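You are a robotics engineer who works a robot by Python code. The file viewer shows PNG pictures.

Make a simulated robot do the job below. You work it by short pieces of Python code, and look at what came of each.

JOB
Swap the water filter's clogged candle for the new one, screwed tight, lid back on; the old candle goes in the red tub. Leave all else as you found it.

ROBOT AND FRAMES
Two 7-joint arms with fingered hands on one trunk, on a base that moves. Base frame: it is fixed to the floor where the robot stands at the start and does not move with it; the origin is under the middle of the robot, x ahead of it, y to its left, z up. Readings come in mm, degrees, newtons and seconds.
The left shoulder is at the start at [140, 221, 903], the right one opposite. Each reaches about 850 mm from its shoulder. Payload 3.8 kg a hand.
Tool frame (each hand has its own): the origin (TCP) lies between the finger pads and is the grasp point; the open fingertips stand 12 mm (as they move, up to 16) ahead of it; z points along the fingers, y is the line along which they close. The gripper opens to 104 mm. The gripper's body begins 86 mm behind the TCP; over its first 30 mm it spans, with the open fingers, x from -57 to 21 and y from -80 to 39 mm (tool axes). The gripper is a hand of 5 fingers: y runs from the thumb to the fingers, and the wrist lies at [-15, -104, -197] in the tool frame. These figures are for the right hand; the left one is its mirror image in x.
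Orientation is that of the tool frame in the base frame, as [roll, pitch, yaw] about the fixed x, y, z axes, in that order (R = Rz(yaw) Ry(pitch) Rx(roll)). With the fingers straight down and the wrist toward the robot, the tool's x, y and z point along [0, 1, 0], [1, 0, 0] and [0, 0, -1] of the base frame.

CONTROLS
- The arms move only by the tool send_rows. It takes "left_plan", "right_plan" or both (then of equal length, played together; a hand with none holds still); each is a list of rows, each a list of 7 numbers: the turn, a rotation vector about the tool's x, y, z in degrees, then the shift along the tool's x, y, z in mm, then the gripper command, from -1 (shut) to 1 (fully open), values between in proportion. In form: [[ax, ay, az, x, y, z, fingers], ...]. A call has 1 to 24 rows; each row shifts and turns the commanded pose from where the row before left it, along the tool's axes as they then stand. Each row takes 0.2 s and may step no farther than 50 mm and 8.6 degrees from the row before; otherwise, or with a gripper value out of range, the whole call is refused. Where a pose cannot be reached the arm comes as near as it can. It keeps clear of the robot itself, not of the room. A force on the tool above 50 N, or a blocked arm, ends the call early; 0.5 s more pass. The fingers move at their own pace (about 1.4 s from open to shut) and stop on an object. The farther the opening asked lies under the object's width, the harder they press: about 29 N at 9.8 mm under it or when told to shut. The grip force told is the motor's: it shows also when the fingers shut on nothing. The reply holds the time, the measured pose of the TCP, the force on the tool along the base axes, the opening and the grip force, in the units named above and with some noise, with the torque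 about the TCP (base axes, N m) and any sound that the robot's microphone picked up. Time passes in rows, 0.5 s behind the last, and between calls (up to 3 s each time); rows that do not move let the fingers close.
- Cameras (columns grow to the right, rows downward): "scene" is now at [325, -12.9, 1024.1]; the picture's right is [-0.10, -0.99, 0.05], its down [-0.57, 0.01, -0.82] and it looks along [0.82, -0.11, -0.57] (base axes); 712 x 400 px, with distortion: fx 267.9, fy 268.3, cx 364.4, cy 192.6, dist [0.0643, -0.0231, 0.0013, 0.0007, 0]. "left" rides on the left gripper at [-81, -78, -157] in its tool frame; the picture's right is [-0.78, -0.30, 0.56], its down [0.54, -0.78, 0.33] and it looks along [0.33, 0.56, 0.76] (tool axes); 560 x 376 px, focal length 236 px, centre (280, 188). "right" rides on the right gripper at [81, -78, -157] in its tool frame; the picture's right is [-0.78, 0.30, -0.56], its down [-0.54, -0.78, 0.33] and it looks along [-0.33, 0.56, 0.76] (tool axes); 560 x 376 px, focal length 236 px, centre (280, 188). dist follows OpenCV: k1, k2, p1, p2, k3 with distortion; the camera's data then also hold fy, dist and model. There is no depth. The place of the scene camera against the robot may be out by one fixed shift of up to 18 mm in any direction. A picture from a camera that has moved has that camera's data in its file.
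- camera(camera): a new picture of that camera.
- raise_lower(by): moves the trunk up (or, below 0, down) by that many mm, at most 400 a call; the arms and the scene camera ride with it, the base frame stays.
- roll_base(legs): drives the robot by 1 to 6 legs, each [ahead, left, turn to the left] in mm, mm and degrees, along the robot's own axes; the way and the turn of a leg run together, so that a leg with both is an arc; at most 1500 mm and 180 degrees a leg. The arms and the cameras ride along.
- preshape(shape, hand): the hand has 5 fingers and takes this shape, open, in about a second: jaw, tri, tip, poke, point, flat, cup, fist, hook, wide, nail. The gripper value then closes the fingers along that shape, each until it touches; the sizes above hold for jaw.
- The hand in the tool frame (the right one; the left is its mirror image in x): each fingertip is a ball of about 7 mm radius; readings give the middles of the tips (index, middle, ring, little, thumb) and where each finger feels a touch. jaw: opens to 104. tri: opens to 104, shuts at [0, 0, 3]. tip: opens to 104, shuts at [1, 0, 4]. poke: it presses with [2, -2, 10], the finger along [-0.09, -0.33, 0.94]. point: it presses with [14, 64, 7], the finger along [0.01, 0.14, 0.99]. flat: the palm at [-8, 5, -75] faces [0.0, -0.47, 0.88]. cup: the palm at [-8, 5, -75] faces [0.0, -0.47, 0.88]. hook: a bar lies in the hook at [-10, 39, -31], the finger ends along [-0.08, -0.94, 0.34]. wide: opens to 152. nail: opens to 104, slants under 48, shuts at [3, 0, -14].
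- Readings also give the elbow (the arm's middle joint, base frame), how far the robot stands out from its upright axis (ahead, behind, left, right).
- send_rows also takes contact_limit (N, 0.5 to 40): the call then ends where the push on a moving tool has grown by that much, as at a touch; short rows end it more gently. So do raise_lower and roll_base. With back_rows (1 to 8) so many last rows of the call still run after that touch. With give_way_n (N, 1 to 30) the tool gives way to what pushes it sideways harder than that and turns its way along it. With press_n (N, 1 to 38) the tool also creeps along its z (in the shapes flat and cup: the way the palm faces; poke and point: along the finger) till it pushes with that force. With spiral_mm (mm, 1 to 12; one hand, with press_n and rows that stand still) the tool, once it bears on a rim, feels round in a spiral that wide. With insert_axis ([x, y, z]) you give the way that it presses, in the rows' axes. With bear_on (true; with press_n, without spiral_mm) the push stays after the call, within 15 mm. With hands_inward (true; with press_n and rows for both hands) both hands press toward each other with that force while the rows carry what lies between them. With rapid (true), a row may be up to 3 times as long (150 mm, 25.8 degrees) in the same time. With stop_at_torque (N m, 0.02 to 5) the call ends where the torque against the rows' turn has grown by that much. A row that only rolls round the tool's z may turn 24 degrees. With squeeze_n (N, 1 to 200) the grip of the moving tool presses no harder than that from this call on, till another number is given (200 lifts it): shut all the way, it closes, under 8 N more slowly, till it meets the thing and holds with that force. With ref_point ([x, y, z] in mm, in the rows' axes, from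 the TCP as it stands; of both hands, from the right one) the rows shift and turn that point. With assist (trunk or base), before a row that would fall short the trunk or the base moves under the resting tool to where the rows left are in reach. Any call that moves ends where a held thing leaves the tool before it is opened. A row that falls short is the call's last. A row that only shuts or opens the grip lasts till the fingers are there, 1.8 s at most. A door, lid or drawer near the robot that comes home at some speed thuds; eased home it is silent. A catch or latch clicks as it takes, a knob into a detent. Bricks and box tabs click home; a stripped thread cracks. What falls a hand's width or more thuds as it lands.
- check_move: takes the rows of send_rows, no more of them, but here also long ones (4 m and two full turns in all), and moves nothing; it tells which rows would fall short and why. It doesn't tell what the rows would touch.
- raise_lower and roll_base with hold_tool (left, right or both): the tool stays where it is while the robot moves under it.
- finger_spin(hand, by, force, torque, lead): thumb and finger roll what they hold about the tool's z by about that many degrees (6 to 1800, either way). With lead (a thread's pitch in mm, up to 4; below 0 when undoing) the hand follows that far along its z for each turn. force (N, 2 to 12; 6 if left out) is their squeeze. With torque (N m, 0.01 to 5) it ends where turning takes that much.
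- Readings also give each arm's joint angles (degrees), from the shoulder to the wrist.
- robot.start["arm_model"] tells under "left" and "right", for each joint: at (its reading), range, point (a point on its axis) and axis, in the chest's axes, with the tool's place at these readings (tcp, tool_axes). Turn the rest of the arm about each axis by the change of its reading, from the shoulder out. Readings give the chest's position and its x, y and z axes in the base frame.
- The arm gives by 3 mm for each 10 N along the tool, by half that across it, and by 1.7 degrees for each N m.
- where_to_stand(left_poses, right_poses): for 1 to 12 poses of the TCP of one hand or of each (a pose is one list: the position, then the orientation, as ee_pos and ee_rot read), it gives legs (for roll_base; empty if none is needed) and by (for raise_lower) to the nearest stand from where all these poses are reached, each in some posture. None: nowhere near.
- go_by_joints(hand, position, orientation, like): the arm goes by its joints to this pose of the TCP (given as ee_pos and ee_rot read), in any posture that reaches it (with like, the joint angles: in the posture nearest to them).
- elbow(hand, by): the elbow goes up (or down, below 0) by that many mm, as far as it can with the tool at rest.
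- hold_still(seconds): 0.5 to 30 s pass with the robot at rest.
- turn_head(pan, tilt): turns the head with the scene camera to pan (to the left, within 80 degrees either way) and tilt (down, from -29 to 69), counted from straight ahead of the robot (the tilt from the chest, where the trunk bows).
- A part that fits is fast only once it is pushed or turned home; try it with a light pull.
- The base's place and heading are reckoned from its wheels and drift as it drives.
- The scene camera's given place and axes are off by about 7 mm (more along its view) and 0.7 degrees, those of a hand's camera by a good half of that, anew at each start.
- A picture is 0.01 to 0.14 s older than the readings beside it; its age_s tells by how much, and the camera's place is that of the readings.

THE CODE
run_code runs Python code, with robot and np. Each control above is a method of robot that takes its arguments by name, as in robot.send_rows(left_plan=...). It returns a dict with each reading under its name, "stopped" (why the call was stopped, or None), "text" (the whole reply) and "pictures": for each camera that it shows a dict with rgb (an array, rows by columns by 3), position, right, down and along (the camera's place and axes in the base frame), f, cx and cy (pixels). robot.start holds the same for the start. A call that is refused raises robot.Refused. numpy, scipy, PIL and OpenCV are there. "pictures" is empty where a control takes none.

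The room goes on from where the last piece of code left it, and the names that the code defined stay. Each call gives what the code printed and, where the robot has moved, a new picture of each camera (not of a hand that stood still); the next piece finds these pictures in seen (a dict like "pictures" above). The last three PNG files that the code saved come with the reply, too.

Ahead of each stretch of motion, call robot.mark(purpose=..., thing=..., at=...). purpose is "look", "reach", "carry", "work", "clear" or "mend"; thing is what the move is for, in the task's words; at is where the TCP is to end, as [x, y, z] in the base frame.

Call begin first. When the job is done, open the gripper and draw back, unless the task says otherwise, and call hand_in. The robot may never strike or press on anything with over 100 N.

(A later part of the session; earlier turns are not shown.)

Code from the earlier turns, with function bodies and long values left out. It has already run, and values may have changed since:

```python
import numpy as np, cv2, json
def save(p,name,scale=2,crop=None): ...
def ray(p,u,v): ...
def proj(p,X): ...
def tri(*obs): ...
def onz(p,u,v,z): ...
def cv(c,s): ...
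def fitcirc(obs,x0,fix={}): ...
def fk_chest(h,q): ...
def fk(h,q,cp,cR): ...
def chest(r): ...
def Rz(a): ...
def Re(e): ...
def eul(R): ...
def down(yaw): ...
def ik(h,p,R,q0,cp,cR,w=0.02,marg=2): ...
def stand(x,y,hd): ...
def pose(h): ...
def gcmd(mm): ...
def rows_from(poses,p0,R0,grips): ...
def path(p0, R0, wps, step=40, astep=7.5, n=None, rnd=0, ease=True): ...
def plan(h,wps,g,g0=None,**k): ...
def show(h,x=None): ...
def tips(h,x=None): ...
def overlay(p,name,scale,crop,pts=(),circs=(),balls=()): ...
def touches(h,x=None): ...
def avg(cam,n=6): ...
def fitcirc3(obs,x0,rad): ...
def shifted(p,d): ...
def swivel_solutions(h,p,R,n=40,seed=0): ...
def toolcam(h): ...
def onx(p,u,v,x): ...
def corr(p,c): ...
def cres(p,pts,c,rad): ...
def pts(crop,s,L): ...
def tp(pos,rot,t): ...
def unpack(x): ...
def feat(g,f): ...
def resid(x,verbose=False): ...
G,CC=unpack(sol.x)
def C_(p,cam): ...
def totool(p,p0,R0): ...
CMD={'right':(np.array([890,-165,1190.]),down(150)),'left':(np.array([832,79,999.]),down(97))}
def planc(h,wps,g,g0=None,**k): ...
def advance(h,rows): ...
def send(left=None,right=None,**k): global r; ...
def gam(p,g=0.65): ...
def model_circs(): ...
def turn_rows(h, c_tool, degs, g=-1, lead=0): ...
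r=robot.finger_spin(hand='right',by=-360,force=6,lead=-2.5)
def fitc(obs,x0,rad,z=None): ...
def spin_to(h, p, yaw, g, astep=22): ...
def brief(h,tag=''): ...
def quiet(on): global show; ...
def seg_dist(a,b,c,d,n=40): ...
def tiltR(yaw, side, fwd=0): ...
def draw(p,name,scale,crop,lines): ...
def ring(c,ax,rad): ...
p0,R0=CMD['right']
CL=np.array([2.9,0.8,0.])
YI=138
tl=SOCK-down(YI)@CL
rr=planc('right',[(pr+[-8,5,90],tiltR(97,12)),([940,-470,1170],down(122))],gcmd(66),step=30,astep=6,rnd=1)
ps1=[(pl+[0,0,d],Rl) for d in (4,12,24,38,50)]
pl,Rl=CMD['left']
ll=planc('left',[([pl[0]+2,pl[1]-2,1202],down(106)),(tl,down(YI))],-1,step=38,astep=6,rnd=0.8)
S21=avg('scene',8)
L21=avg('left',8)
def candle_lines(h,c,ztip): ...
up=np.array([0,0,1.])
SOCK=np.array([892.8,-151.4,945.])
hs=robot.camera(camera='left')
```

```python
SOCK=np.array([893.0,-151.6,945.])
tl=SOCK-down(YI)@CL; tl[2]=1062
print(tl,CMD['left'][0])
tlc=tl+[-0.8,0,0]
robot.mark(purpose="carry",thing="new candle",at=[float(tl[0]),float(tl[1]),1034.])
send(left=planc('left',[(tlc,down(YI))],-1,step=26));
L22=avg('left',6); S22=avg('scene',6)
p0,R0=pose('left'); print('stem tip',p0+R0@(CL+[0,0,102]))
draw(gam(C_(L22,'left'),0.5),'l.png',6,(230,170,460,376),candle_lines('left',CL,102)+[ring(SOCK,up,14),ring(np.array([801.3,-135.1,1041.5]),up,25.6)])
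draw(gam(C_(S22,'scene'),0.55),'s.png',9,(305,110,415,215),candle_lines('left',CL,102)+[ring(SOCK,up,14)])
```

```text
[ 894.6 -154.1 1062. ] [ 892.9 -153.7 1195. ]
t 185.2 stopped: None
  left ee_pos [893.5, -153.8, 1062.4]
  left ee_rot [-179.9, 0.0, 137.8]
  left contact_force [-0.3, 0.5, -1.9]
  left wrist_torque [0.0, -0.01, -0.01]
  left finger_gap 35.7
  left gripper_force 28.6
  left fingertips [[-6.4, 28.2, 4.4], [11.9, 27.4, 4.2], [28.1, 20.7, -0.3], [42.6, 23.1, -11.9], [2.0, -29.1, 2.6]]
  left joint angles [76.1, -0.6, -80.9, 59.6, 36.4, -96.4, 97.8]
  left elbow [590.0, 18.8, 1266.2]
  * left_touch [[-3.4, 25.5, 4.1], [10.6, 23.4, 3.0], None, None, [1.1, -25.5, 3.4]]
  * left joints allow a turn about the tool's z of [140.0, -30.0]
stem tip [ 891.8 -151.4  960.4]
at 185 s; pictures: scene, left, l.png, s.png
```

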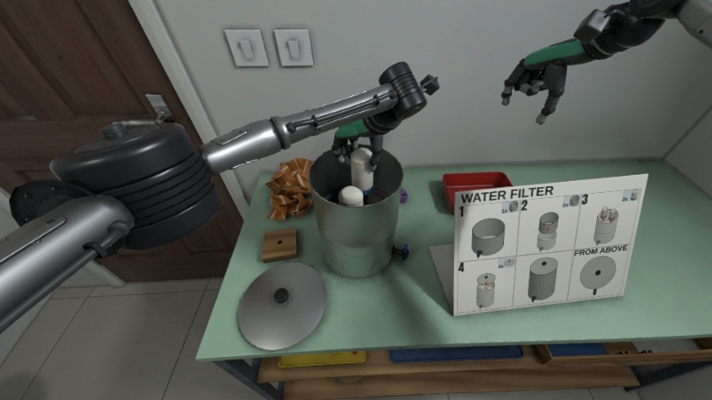

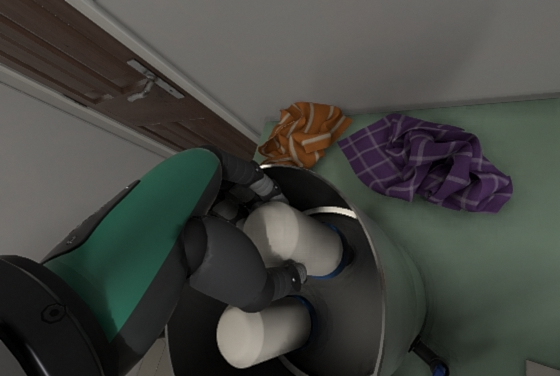

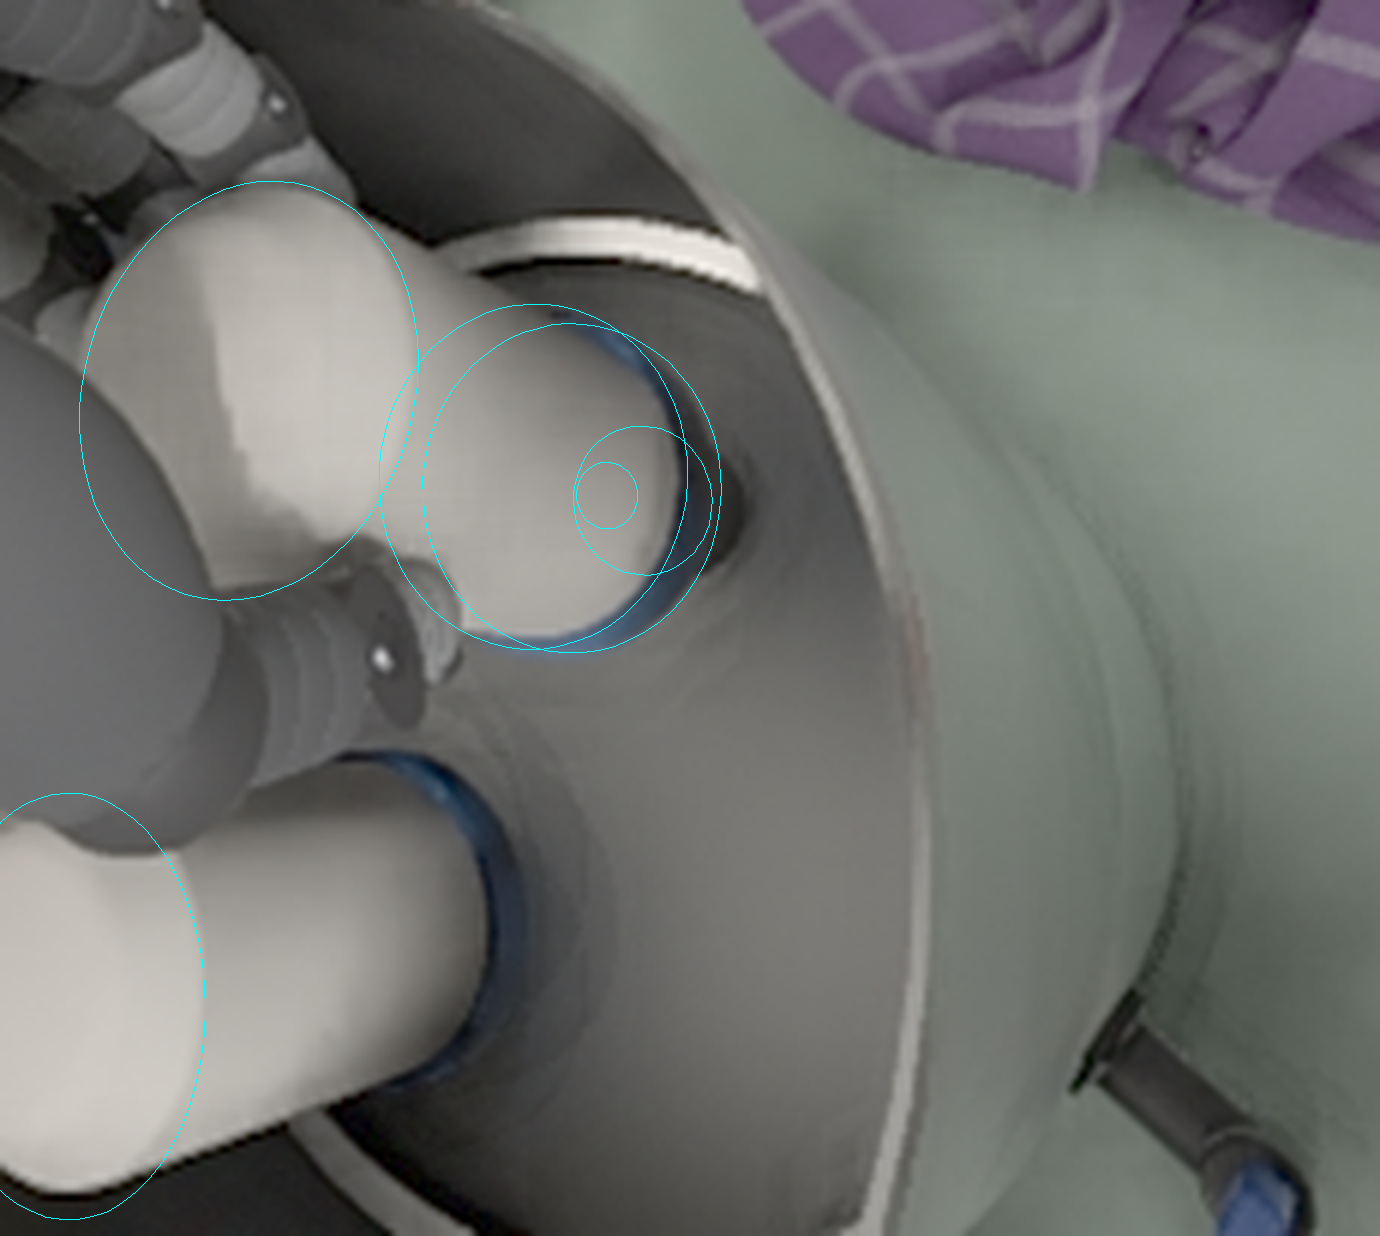

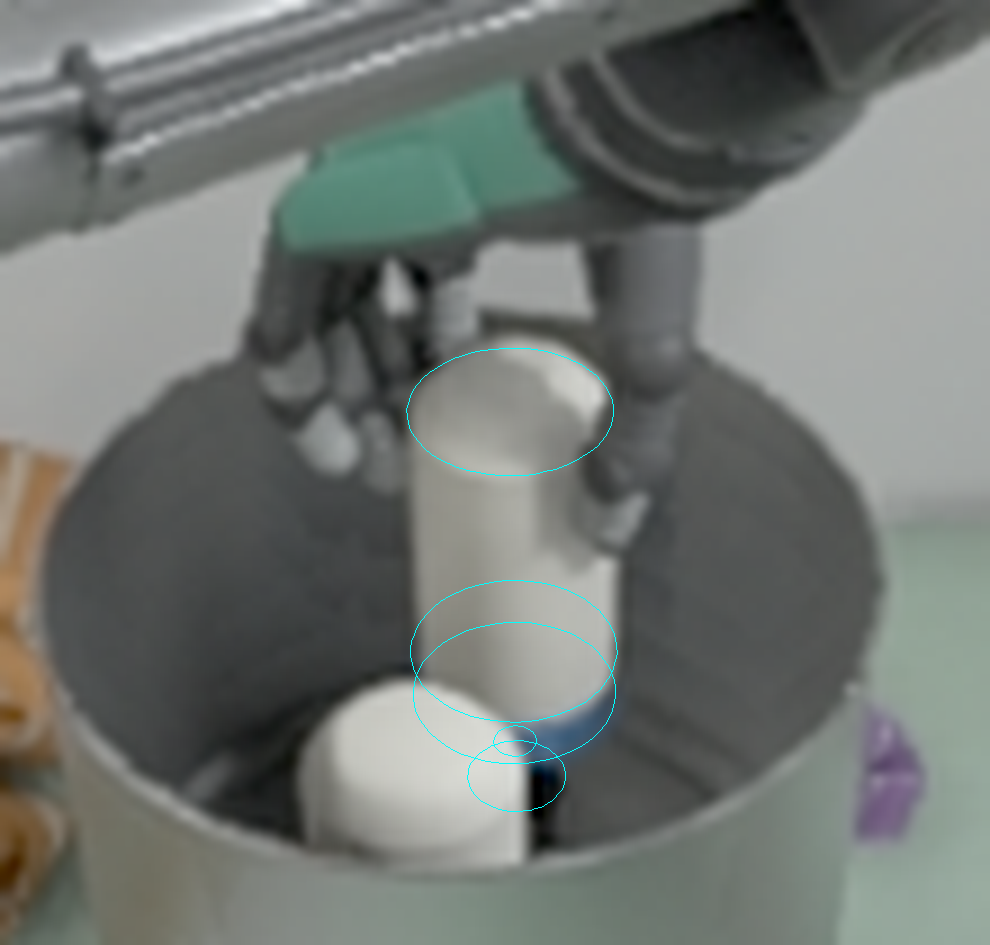

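```python
p0,R0=CMD['left']
ps=[(p0+[0.6,-0.2,-5],R0)]+[(p0+[0.6,-0.2,-d],R0) for d in np.arange(9,38,3)]
send(left=rows_from(ps,p0,R0,[-1]*len(ps)),contact_limit=4);
p0,R0=pose('left'); print('stem tip',p0+R0@(CL+[0,0,102])); print(r['text'][-250:])
L23=avg('left',6); S23=avg('scene',6)
draw(gam(C_(L23,'left'),0.5),'l.png',6,(230,170,460,376),candle_lines('left',CL,102))
```

```text
t 188.0 stopped: stopped in row 11 (left hand): the force on the tool changed by as much as was asked; the commanded pose now lies on the row's line, as far along as the tool got
  left ee_pos [893.5, -154.0, 1031.4]
  left ee_rot [-179.9, 0.0, 137.7]
  left contact_force [1.6, 1.0, -1.4]
  left wrist_torque [-0.01, 0.0, -0.05]
  left finger_gap 36.0
  left gripper_force 29.2
  left fingertips [[-6.4, 28.2, 4.4], [11.5, 28.9, 4.1], [28.1, 20.7, -0.3], [42.6, 23.1, -11.9], [2.0, -29.1, 2.6]]
  left joint angles [74.5, -1.3, -83.5, 57.2, 36.4, -93.0, 99.2]
  left elbow [586.4, 16.6, 1252.1]
  * left_touch [[-3.7, 25.2, 4.5], [10.6, 24.9, 3.3], None, None, [1.7, -25.1, 2.9]]
  * left joints allow a turn about the tool's z of [140.0, -20.0]
  * stopped in row 11 (left hand) the force on the tool changed by as much as was asked; the commanded pose now lies on the row's line, as far along as the tool got
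stem tip [ 891.8 -151.6  929.4]
0.0096], [-0.1169, 0.9931, -0.0001], [0.0095, 0.0012, 1.0]]
head pan, tilt: [-3.0, 44.9]
stopped in row 11 (left hand): the force on the tool changed by as much as was asked; the commanded pose now lies on the row's line, as far along as the tool got
at 188 s; pictures: scene, left, l.png
```

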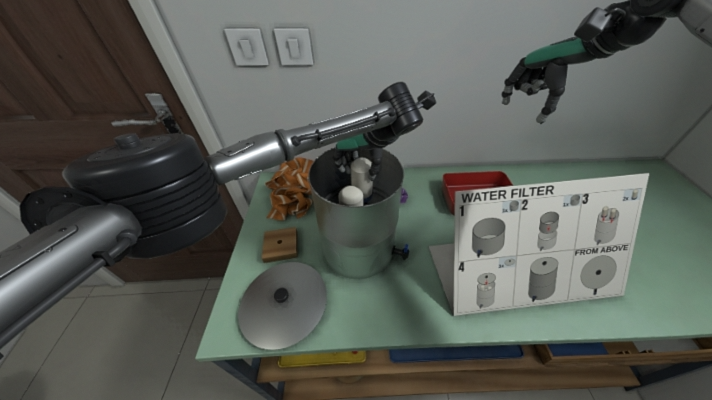

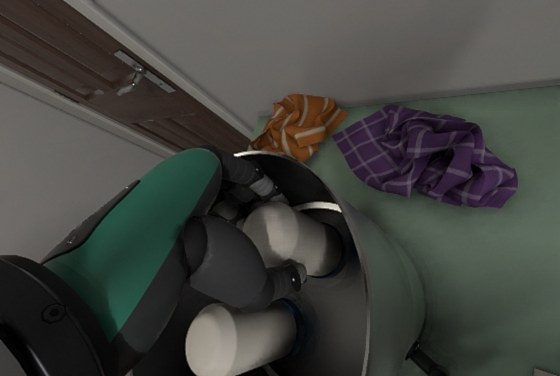

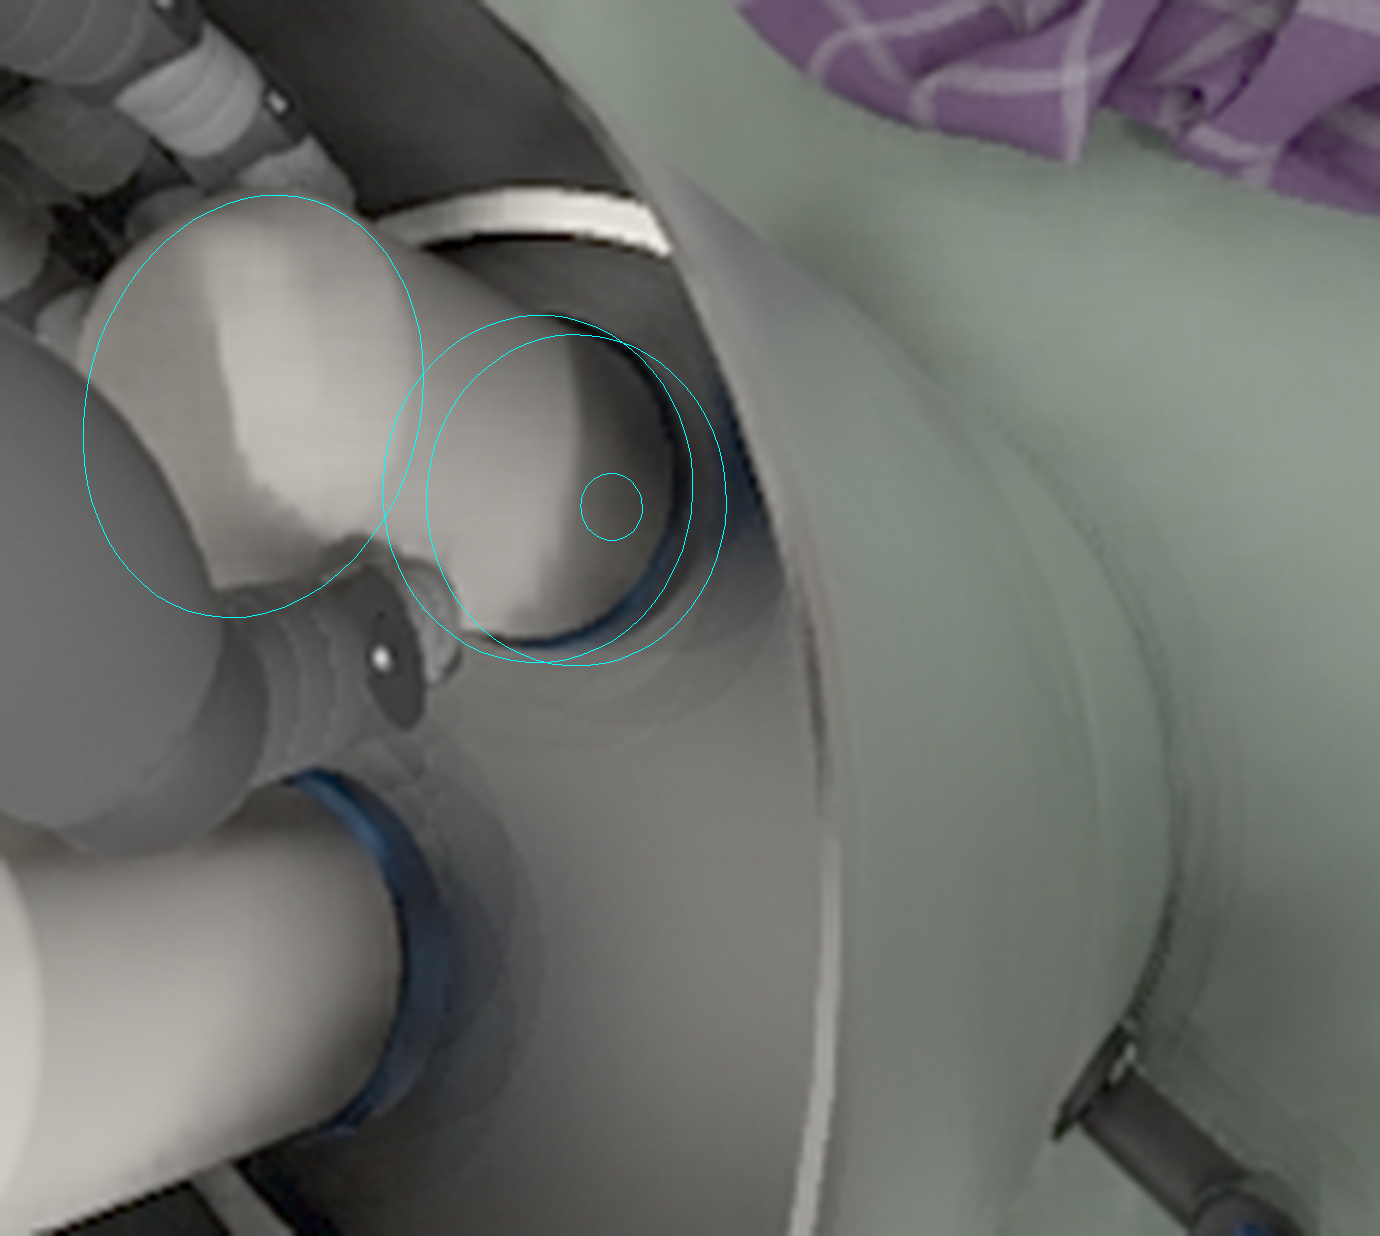

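```python
robot.mark(purpose="work",thing="new candle",at=[893.5,-154,1030])
p0,R0=CMD['left']; c=p0+R0@CL
ps=[(p0+[0.3,0.2,-1.5],R0)]+[(c+Rz(-a)@(p0-c)+[0.3,0.2,-1.8],Rz(-a)@R0) for a in (4,9,14,18)]
send(left=rows_from(ps,p0,R0,[-1]*len(ps)),stop_at_torque=0.25); print(r['text'][-200:])
```

```text
t 189.6 stopped: None
  left ee_pos [894.1, -153.9, 1030.1]
  left ee_rot [-180.0, 0.0, 119.8]
  left contact_force [-0.7, 1.2, 2.6]
  left wrist_torque [0.07, -0.28, 0.21]
  left finger_gap 36.0
  left gripper_force 29.2
  left fingertips [[-6.4, 28.2, 4.4], [11.2, 28.1, 3.5], [28.1, 20.7, -0.3], [42.6, 23.1, -11.9], [-0.3, -29.0, 3.3]]
  left joint angles [73.9, 6.7, -84.1, 68.5, 36.3, -84.6, 87.1]
  left elbow [583.6, 57.8, 1248.7]
  * left_touch [[-4.4, 24.3, 3.6], [10.8, 23.7, 3.6], None, None, [1.6, -24.8, 2.9]]
  * left joints allow a turn about the tool's z of [120.0, -40.0]
.8]
stands out: [640.0, 362.0, 317.0, 525.0]
chest position: [288.1, -204.3, 1332.9]
chest axes: [[0.9931, 0.1169, -0.0088], [-0.1169, 0.9931, 0.0], [0.0087, 0.0011, 1.0]]
head pan, tilt: [-3.0, 44.9]
at 190 s; pictures: scene, left
```

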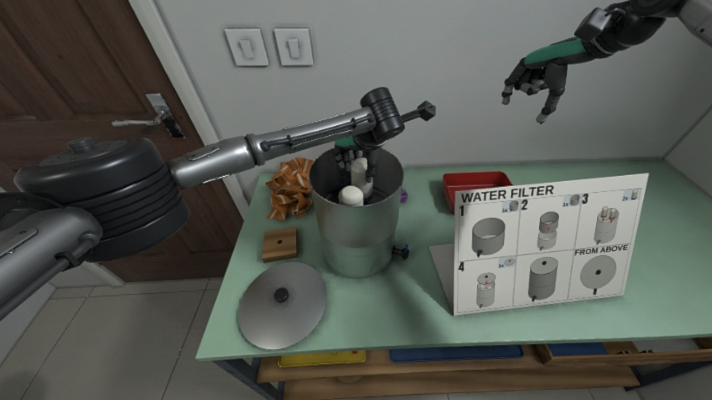

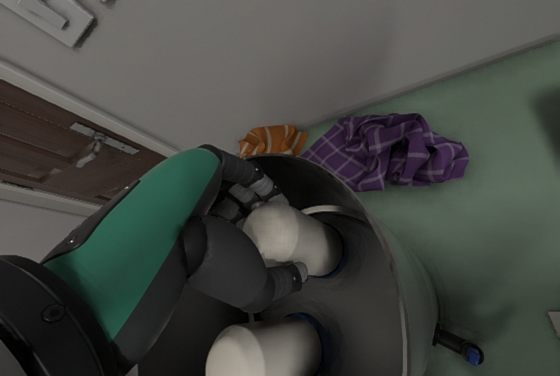

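```python
L24=avg('left',6); S24=avg('scene',6); R24=avg('right',6)
draw(gam(C_(L24,'left'),0.5),'l.png',6,(170,130,410,320),candle_lines('left',CL,102)+[ring(np.array([847.5,-143,1068.4]),up,99.9)])
a=np.hstack([gam(x,0.55)['rgb'][125:215,305:410] for x in (S23,S24)]); save(a,'s.png',7)
save(gam(R24,0.55),'r.png',7,(0,0,150,130))
```

```text
at 190 s; pictures: l.png, s.png, r.png
```

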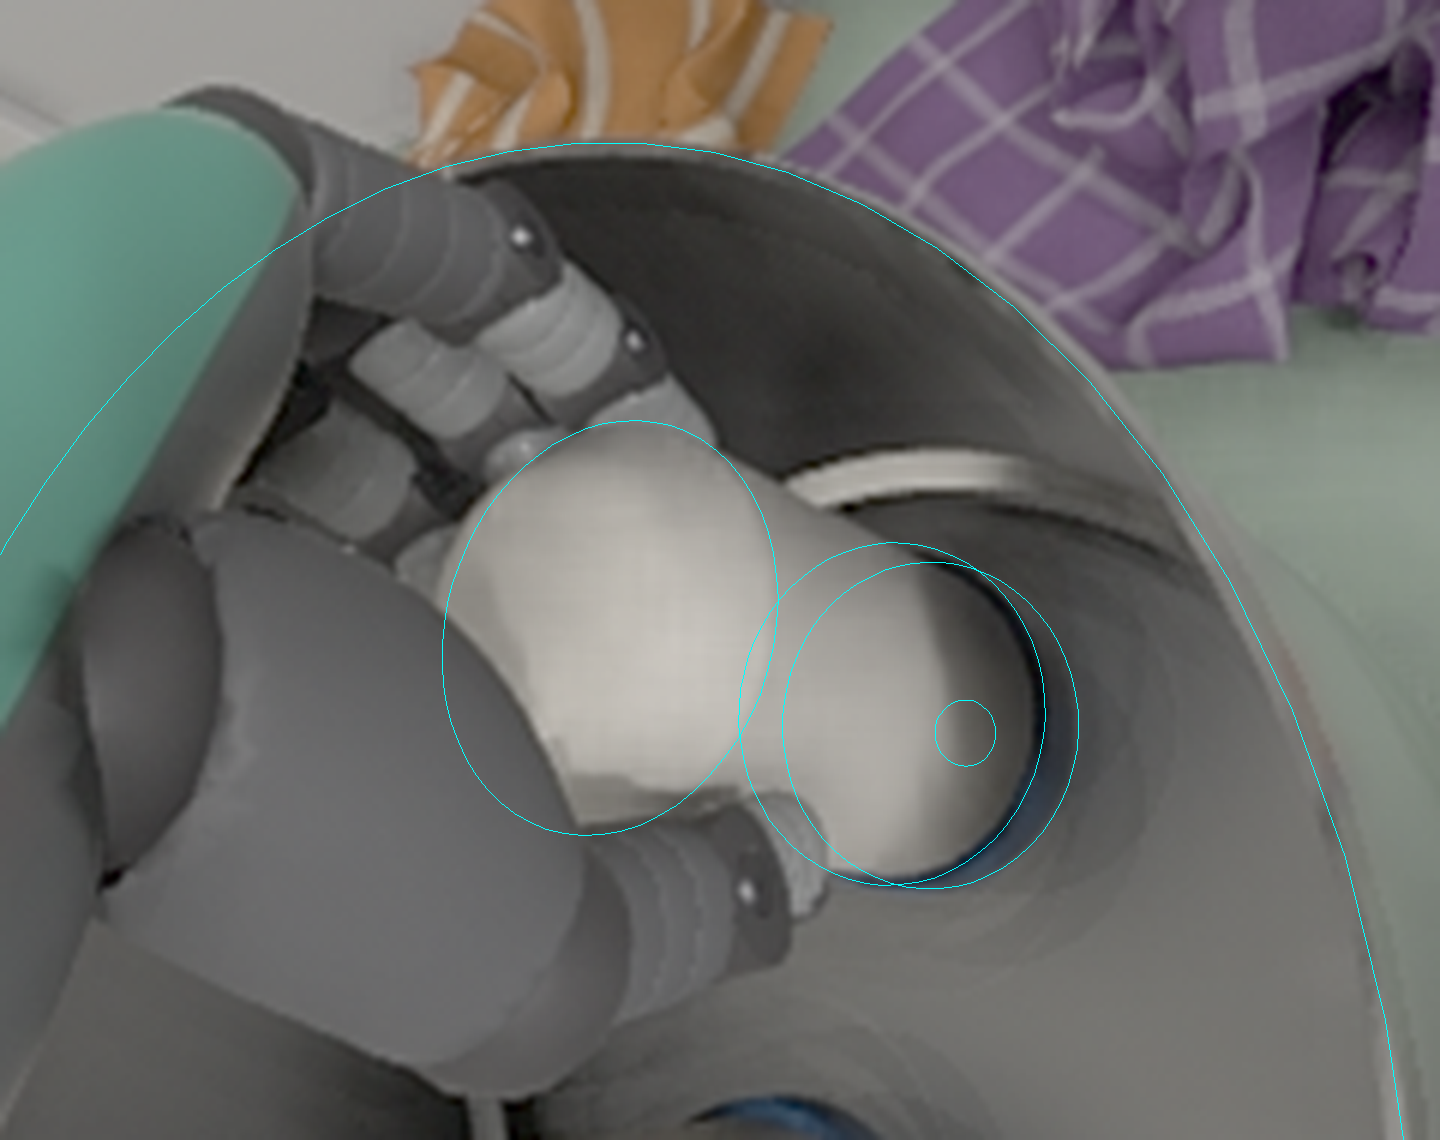

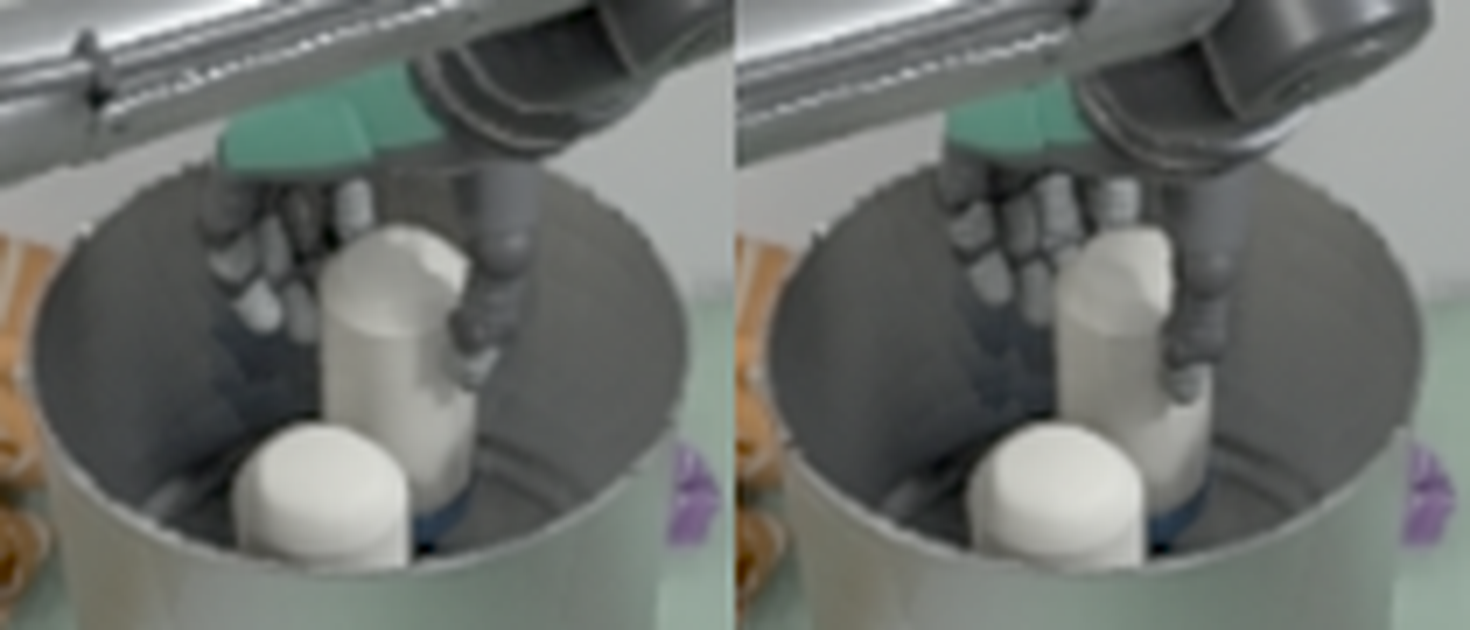

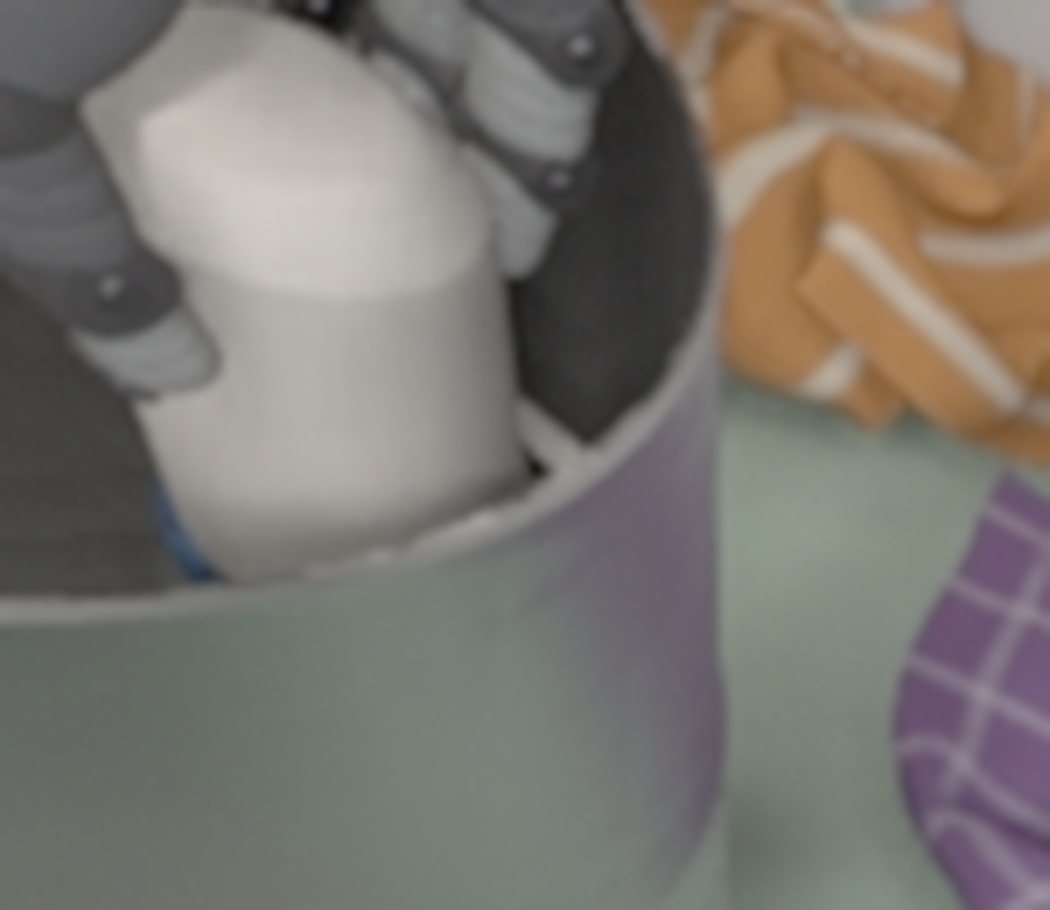

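```python
robot.mark(purpose="clear",thing="new candle",at=[730,15,1040])
p0,R0=CMD['left']
pa=p0+R0@[0,-1.5,0]
ps=[(p0+R0@[0,-0.7,0],R0)]
rows=[[0,0,0,0,0,0,gcmd(57)]]+rows_from([(pa+[0,0,2],down(126)),(pa+[0,0,12],down(132)),(pa+[0,0,35],down(133))],p0,R0,[gcmd(57),gcmd(60),gcmd(62)])
p1=pa+[0,0,35]
ps=path(p1,down(133),[([p1[0]-4,p1[1]+4,1125],down(130)),([765,-15,1130],down(104)),([700,20,1000],down(97))],step=36,astep=7,rnd=0.8,ease=False)
rows+=rows_from(ps,p1,down(133),[gcmd(62)]*len(ps))
for p,R in ps: print(p.round(),np.hypot(p[0]-848,p[1]+143).round(),(p+R@[-81,-78,-157]).round())
print(robot.check_move(left_plan=rows)['text'])
send(left=rows)
robot.mark(purpose="reach",thing="new candle",at=[893,-151,1041])
r=robot.preshape(shape='tri',hand='right'); show('right')
```

```text
[ 889. -152. 1100.] 42.0 [ 884. -265. 1257.]
[ 878. -140. 1122.] 30.0 [ 868. -252. 1279.]
[ 856. -116. 1126.] 28.0 [ 836. -227. 1283.]
[ 832.  -90. 1127.] 55.0 [ 802. -198. 1284.]
[ 809.  -63. 1128.] 89.0 [ 769. -168. 1285.]
[ 785.  -37. 1129.] 124.0 [ 736. -138. 1286.]
[ 763.  -16. 1120.] 153.0 [ 707. -113. 1277.]
[ 747.   -5. 1093.] 171.0 [ 687. -101. 1250.]
[ 731.    3. 1062.] 187.0 [ 669.  -90. 1219.]
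[ 716.   12. 1031.] 204.0 [ 651.  -80. 1188.]
[ 700.   20. 1000.] 220.0 [ 632.  -70. 1157.]
every row is in reach
left fingertips at the last pose, as now bent (base frame): [[729.0, 16.0, 995.0], [726.0, 34.0, 995.0], [716.0, 49.0, 999.0], [718.0, 64.0, 1011.0], [671.0, 15.0, 996.0]]
t 194.4 stopped: None
  left ee_pos [699.9, 19.0, 999.0]
  left ee_rot [179.9, 0.1, 97.2]
  left contact_force [0.7, 0.3, -0.5]
  left wrist_torque [0.03, 0.01, 0.02]
  left finger_gap 63.0
  left gripper_force 0.2
  left fingertips [[-5.8, 37.5, 4.5], [11.4, 38.5, 4.4], [27.9, 38.6, 0.1], [43.0, 41.1, -12.6], [-0.1, -38.9, 3.1]]
  left joint angles [58.2, 64.2, -82.7, 129.1, 29.2, -69.4, 75.6]
  left elbow [404.0, 283.7, 1254.3]
  * left joints allow a turn about the tool's z of [230.0, -100.0]
t 195.3 stopped: None
  right ee_pos [941.3, -471.2, 1169.9]
  right ee_rot [179.7, 0.2, 121.8]
  right contact_force [0.0, 0.5, 0.3]
  right wrist_torque [0.01, 0.01, 0.03]
  right finger_gap 100.9
  right gripper_force 0.0
  right fingertips [[7.9, 56.8, 3.9], [-8.6, 54.8, 4.3], [-24.7, -6.9, -55.8], [-35.3, -7.5, -61.7], [-0.2, -59.3, 1.6]]
  right joint angles [71.1, 58.0, -55.9, 78.2, 82.3, -67.9, -10.1]
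  right elbow [552.5, -633.6, 1292.8]
at 195 s; pictures: scene, right, left
```

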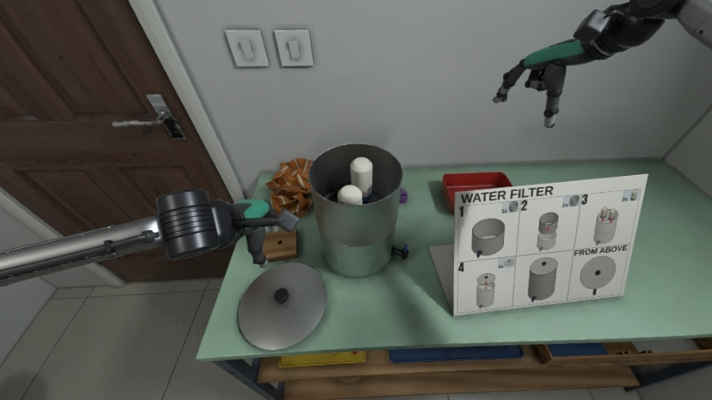

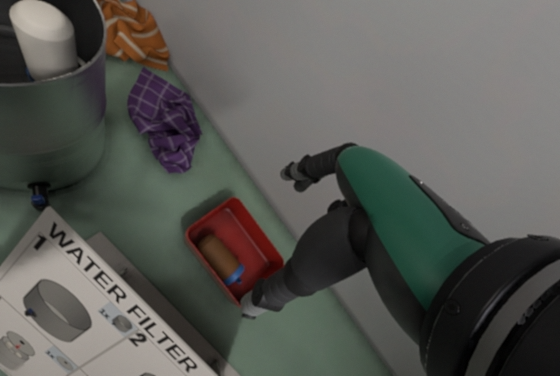

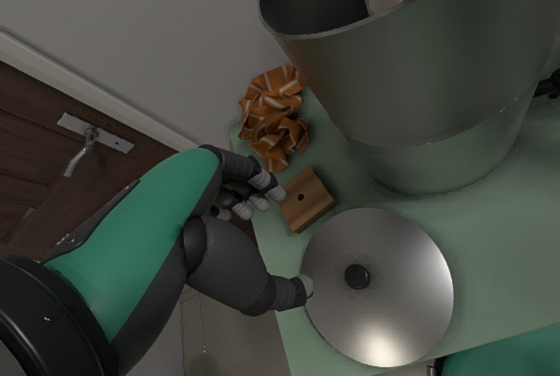

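```python
S25=avg('scene',8)
rr=planc('right',[([897,-190,1150],down(180)),([893,-151.5,1088],down(192))],gcmd(66),g0=1,step=36,astep=7.5,rnd=0.8)
print(len(rr),robot.check_move(right_plan=rr)['text'])
send(right=rr)
R26=avg('right',6)
overlay(gam(C_(R26,'right'),0.55),'r.png',7,(130,130,330,310),circs=[(892.5,-151.5,1046,25.6),(801.3,-135.1,1041.5,25.6)],balls=tips('right')[[0,1,4]])
overlay(gam(C_(S25,'scene'),0.55),'s.png',12,(320,145,400,215),circs=[(892.5,-151.5,1046,25.6),(801.3,-135.1,1041.5,25.6)])
```

```text
12 every row is in reach
right fingertips at the last pose, as now bent (base frame): [[876.0, -98.0, 1085.0], [893.0, -97.0, 1085.0], [921.0, -154.0, 1145.0], [932.0, -153.0, 1151.0], [908.0, -210.0, 1087.0]]
t 198.5 stopped: None
  right ee_pos [895.8, -152.2, 1087.1]
  right ee_rot [-179.9, 0.1, -168.2]
  right contact_force [1.1, 0.0, -0.4]
  right wrist_torque [-0.02, 0.01, -0.02]
  right finger_gap 66.4
  right gripper_force 0.0
  right fingertips [[8.7, 39.8, 3.9], [-9.2, 40.4, 4.2], [-24.5, -6.9, -54.9], [-36.3, -8.2, -61.4], [0.5, -40.4, 3.4]]
  right joint angles [75.6, 9.2, -60.9, 40.5, 94.6, -81.7, -70.0]
  right elbow [640.8, -406.7, 1269.3]
  * right joints allow a turn about the tool's z of [170.0, -10.0]
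at 198 s; pictures: scene, right, r.png, s.png
```

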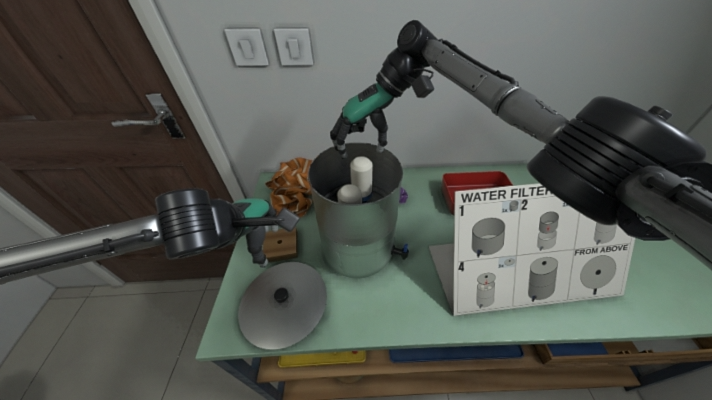

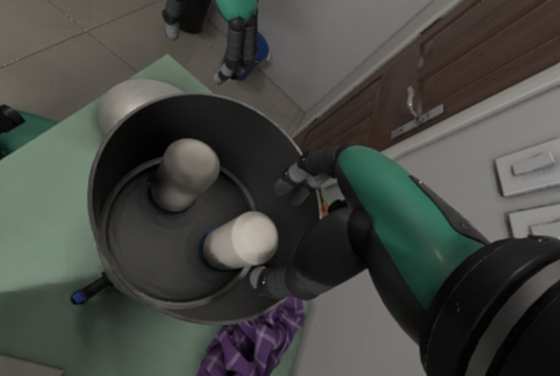

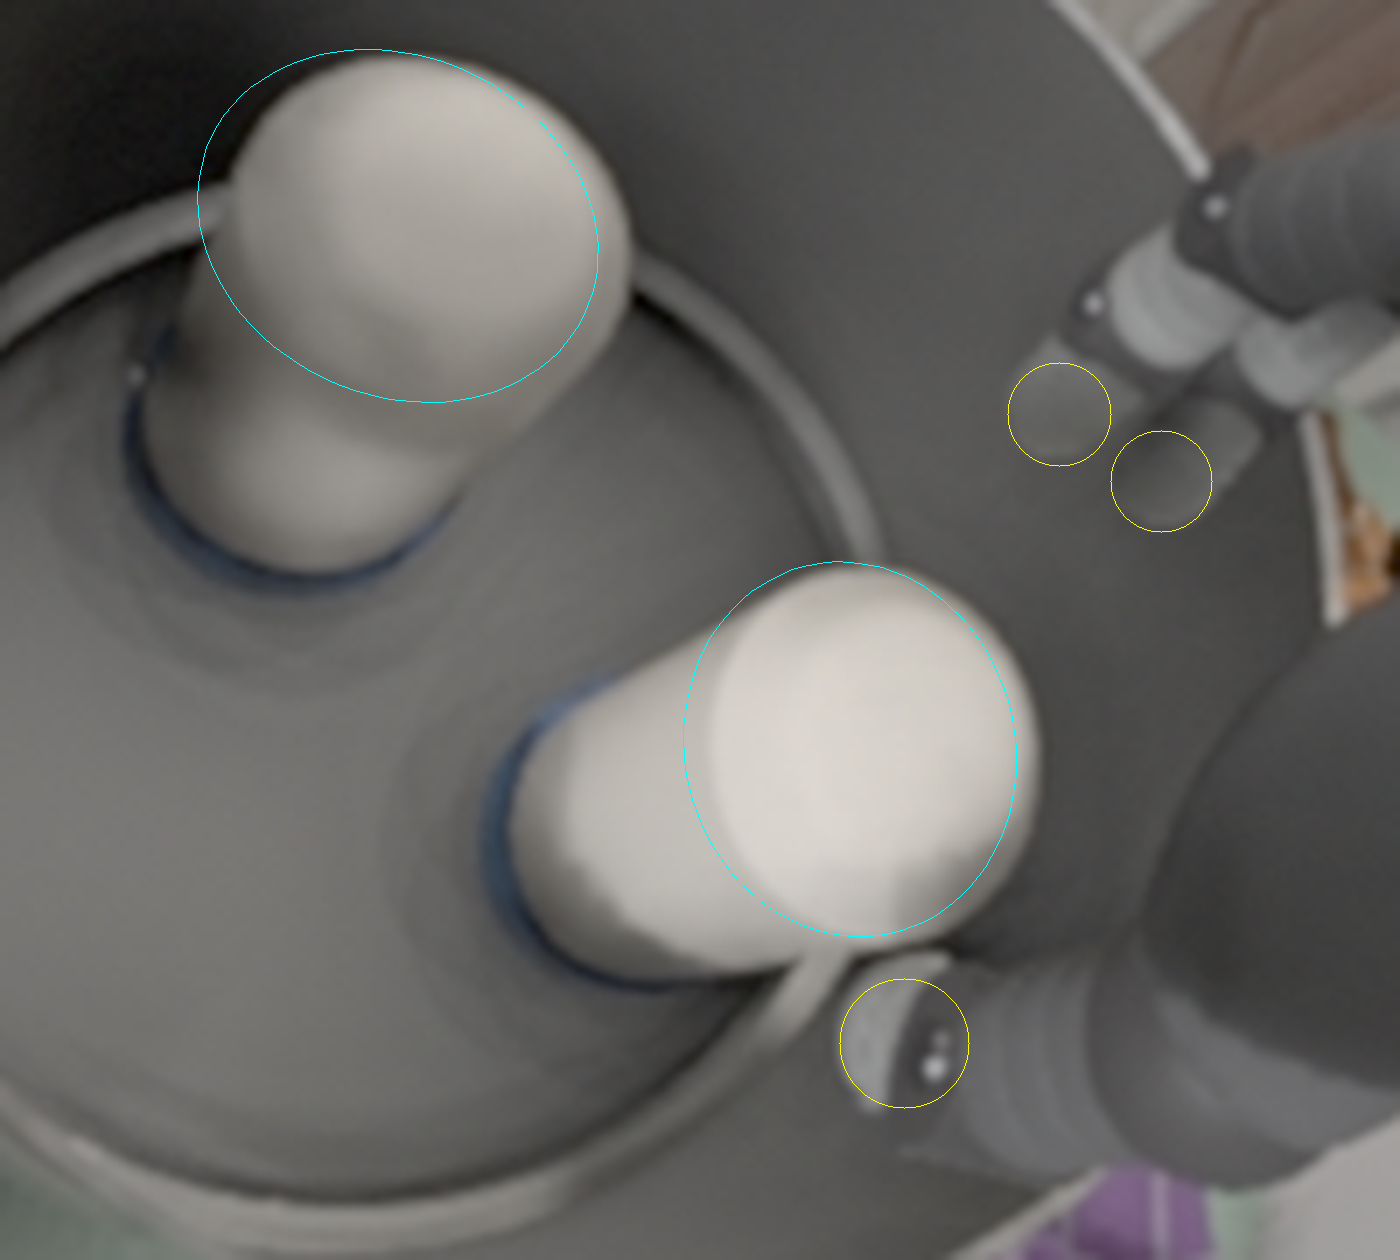

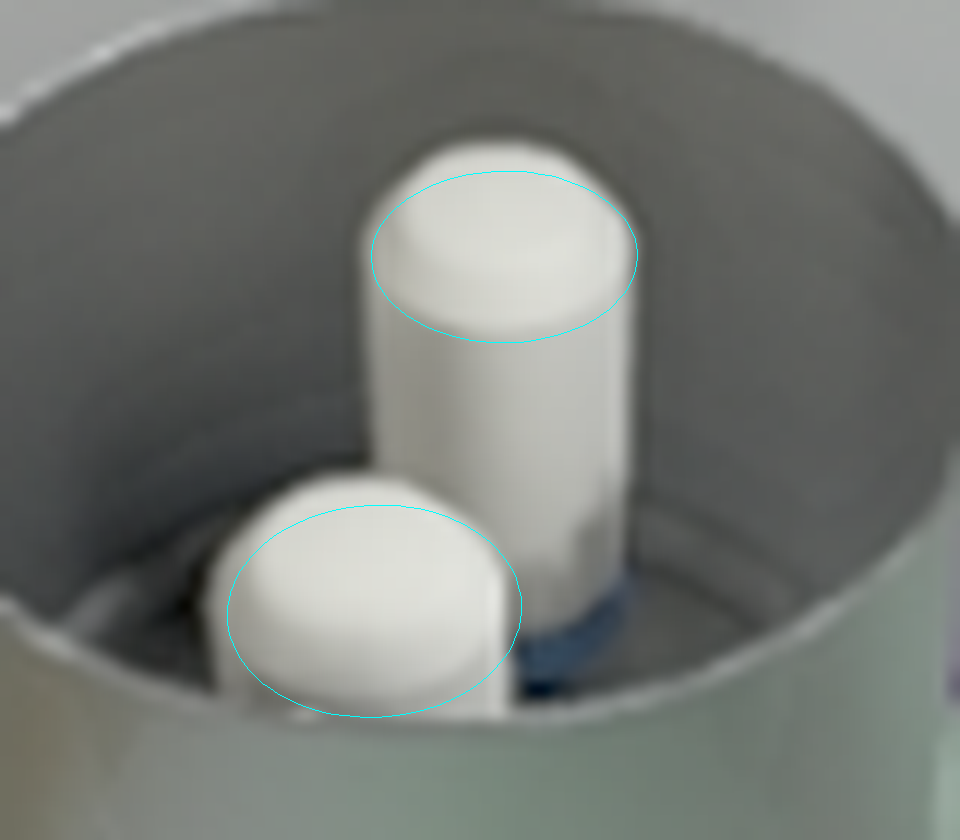

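```python
AX=np.array([892.8,-150.4])
send(right=planc('right',[([*AX,1041],down(192))],gcmd(64),step=12,ease=False),contact_limit=3)
if not r['stopped']:
    send(right=[[0,0,0,0,0,0,-1]],squeeze_n=14); print(touches('right'))
    robot.mark(purpose="work",thing="new candle",at=[*AX,1036])
    send(right=[[0,0,d,0,0,dz,-1] for d,dz in ((4,0.8),(10,0.2),(14,0.1),(14,0.1),(14,0.1),(8,0))],stop_at_torque=0.2)
```

```text
t 200.8 stopped: None
  right ee_pos [895.3, -151.1, 1041.2]
  right ee_rot [-179.9, 0.1, -168.3]
  right contact_force [0.8, 0.3, -0.5]
  right wrist_torque [-0.04, -0.04, -0.02]
  right finger_gap 65.3
  right gripper_force 0.1
  right fingertips [[9.2, 38.2, 4.0], [-8.6, 39.4, 4.6], [-24.5, -6.9, -54.9], [-36.3, -8.2, -61.4], [0.5, -40.4, 3.4]]
  right joint angles [72.3, 7.1, -60.8, 36.1, 93.3, -78.7, -74.4]
  right elbow [635.7, -394.7, 1251.0]
  * right joints allow a turn about the tool's z of [170.0, 0.0]
t 202.5 stopped: None
  right ee_pos [895.5, -149.7, 1041.2]
  right ee_rot [-179.9, 0.1, -168.3]
  right contact_force [-0.1, 1.1, 0.0]
  right wrist_torque [0.02, -0.01, 0.0]
  right finger_gap 42.3
  right gripper_force 13.9
  right fingertips [[9.0, 27.3, 3.5], [-9.2, 29.5, 4.0], [-24.4, -7.0, -60.0], [-36.0, -8.0, -66.1], [0.3, -30.1, 3.3]]
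  right joint angles [72.3, 7.1, -60.8, 36.2, 93.3, -78.6, -74.3]
  right elbow [635.7, -394.7, 1251.0]
  * left_mean force [0.02, 0.13, 0.07]
  * right_mean force [0.15, 0.86, -0.06]
  * right_touch [[6.5, 23.7, 4.1], [-8.4, 23.6, 4.0], None, None, [-0.1, -24.8, 3.2]]
  * right joints allow a turn about the tool's z of [170.0, 0.0]
[[ 884.3 -127.8 1037. ]
 [ 898.9 -124.9 1037.2]
 [ 900.6 -174.  1038. ]]
t 204.1 stopped: None
  right ee_pos [895.7, -149.3, 1040.9]
  right ee_rot [179.4, -0.1, 127.9]
  right contact_force [1.1, 2.2, 0.6]
  right wrist_torque [0.02, -0.1, 0.14]
  right finger_gap 41.3
  right gripper_force 14.0
  right fingertips [[9.0, 27.3, 3.5], [-9.0, 29.3, 5.5], [-25.0, -4.2, -65.2], [-36.9, -5.6, -69.6], [0.3, -30.1, 3.3]]
  right joint angles [66.7, 25.4, -71.6, 80.2, 53.9, -58.3, 23.0]
  right elbow [620.7, -488.8, 1229.0]
  * right_touch [[8.2, 22.9, 4.0], [-7.8, 23.5, 4.7], None, None, [-1.4, -25.7, 2.9]]
  * right joints allow a turn about the tool's z of [110.0, -70.0]
at 204 s; pictures: scene, right
```

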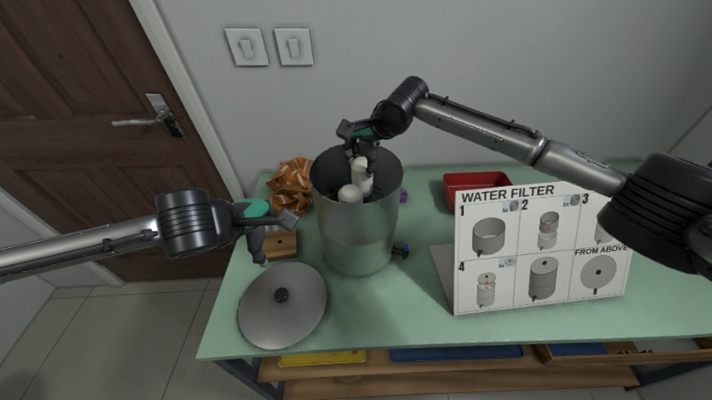

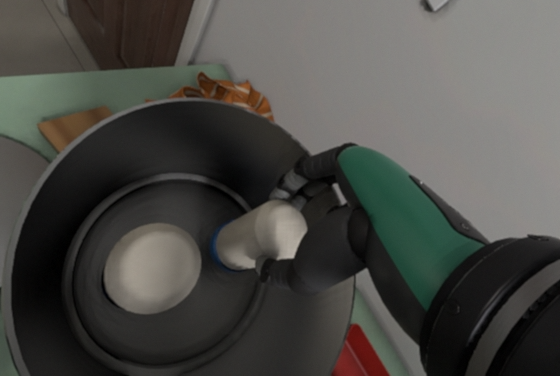

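```python
AX=np.array([892.6,-149.6])
def stroke(z,y0,degs,press=0.8,**k):
    rows=[[0,0,0,0,0,0,gcmd(59)]]+spin_to('right',np.array([*AX,z]),y0,gcmd(60))+[[0,0,0,0,0,0,-1]]
    T=sum(degs)
    rows+=[[0,0,d,0,0,press*d/T,-1] for d in degs]
    return send(right=rows,**k)
quiet(True)
stroke(1040.5,193,(10,16,16,10),press=1.2); brief('right','turn'); print(r['right_fingertips'],r.get('right_touch'))
send(right=[[0,0,0,0,0,-2,-1]]*3,contact_limit=4); brief('right','pull')
quiet(False)
```

```text
turn t 208.5 [894.6, -148.2, 1040.6] 141 F [2.5, 2.8, 0.3] T [-0.07, 0.0, 0.06] gap 41.9  
[[9.6, 25.1, 4.0], [-8.9, 29.3, 3.1], [-25.1, -5.6, -64.1], [-36.1, -7.4, -67.8], [-1.2, -30.7, 3.2]] [[7.8, 21.4, 3.9], [-8.5, 23.3, 4.3], None, None, [-1.7, -26.6, 3.5]]
pull t 209.8 [896.5, -149.5, 1040.8] 141 F [2.1, 1.0, 0.9] T [-0.05, 0.03, 0.01] gap 41.9 stopped in row 3 (right hand): the force on the tool changed
at 210 s; pictures: scene, right
```

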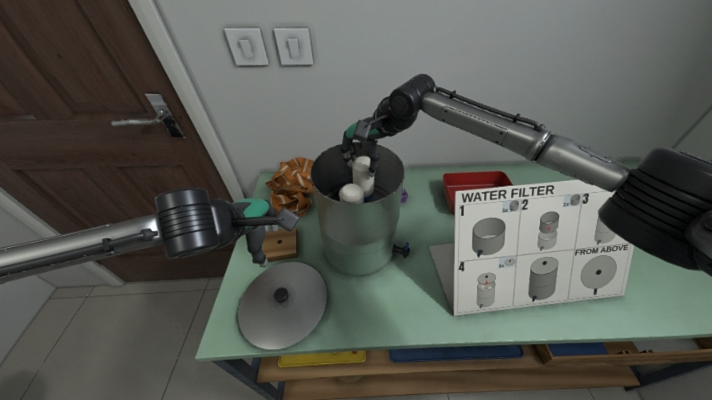

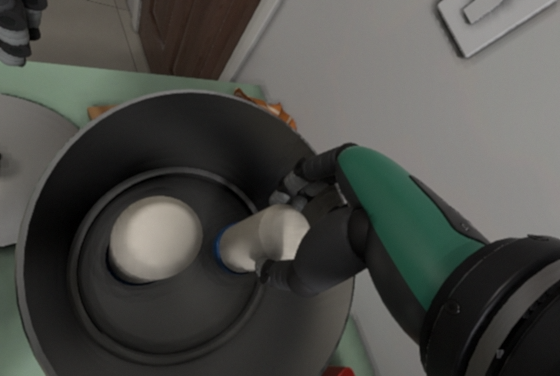

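```python
S27=avg('scene',6); L27=avg('left',4); R27=avg('right',4)
overlay(gam(C_(S27,'scene')),'s.png',7,(300,135,420,290),circs=model_circs()+[(G['fx'],G['fy'],783,100)])
overlay(gam(C_(S25,'scene')),'s2.png',7,(300,135,420,290),circs=model_circs()+[(G['fx'],G['fy'],783,100)])
overlay(gam(C_(L27,'left')),'l.png',4,(240,0,560,220),circs=[(G['fx'],G['fy'],G['zr'],G['Rr']),(G['fx'],G['fy'],783,100),(G['fx'],G['fy'],925,100)])
```

```text
at 210 s; pictures: s.png, s2.png, l.png
```

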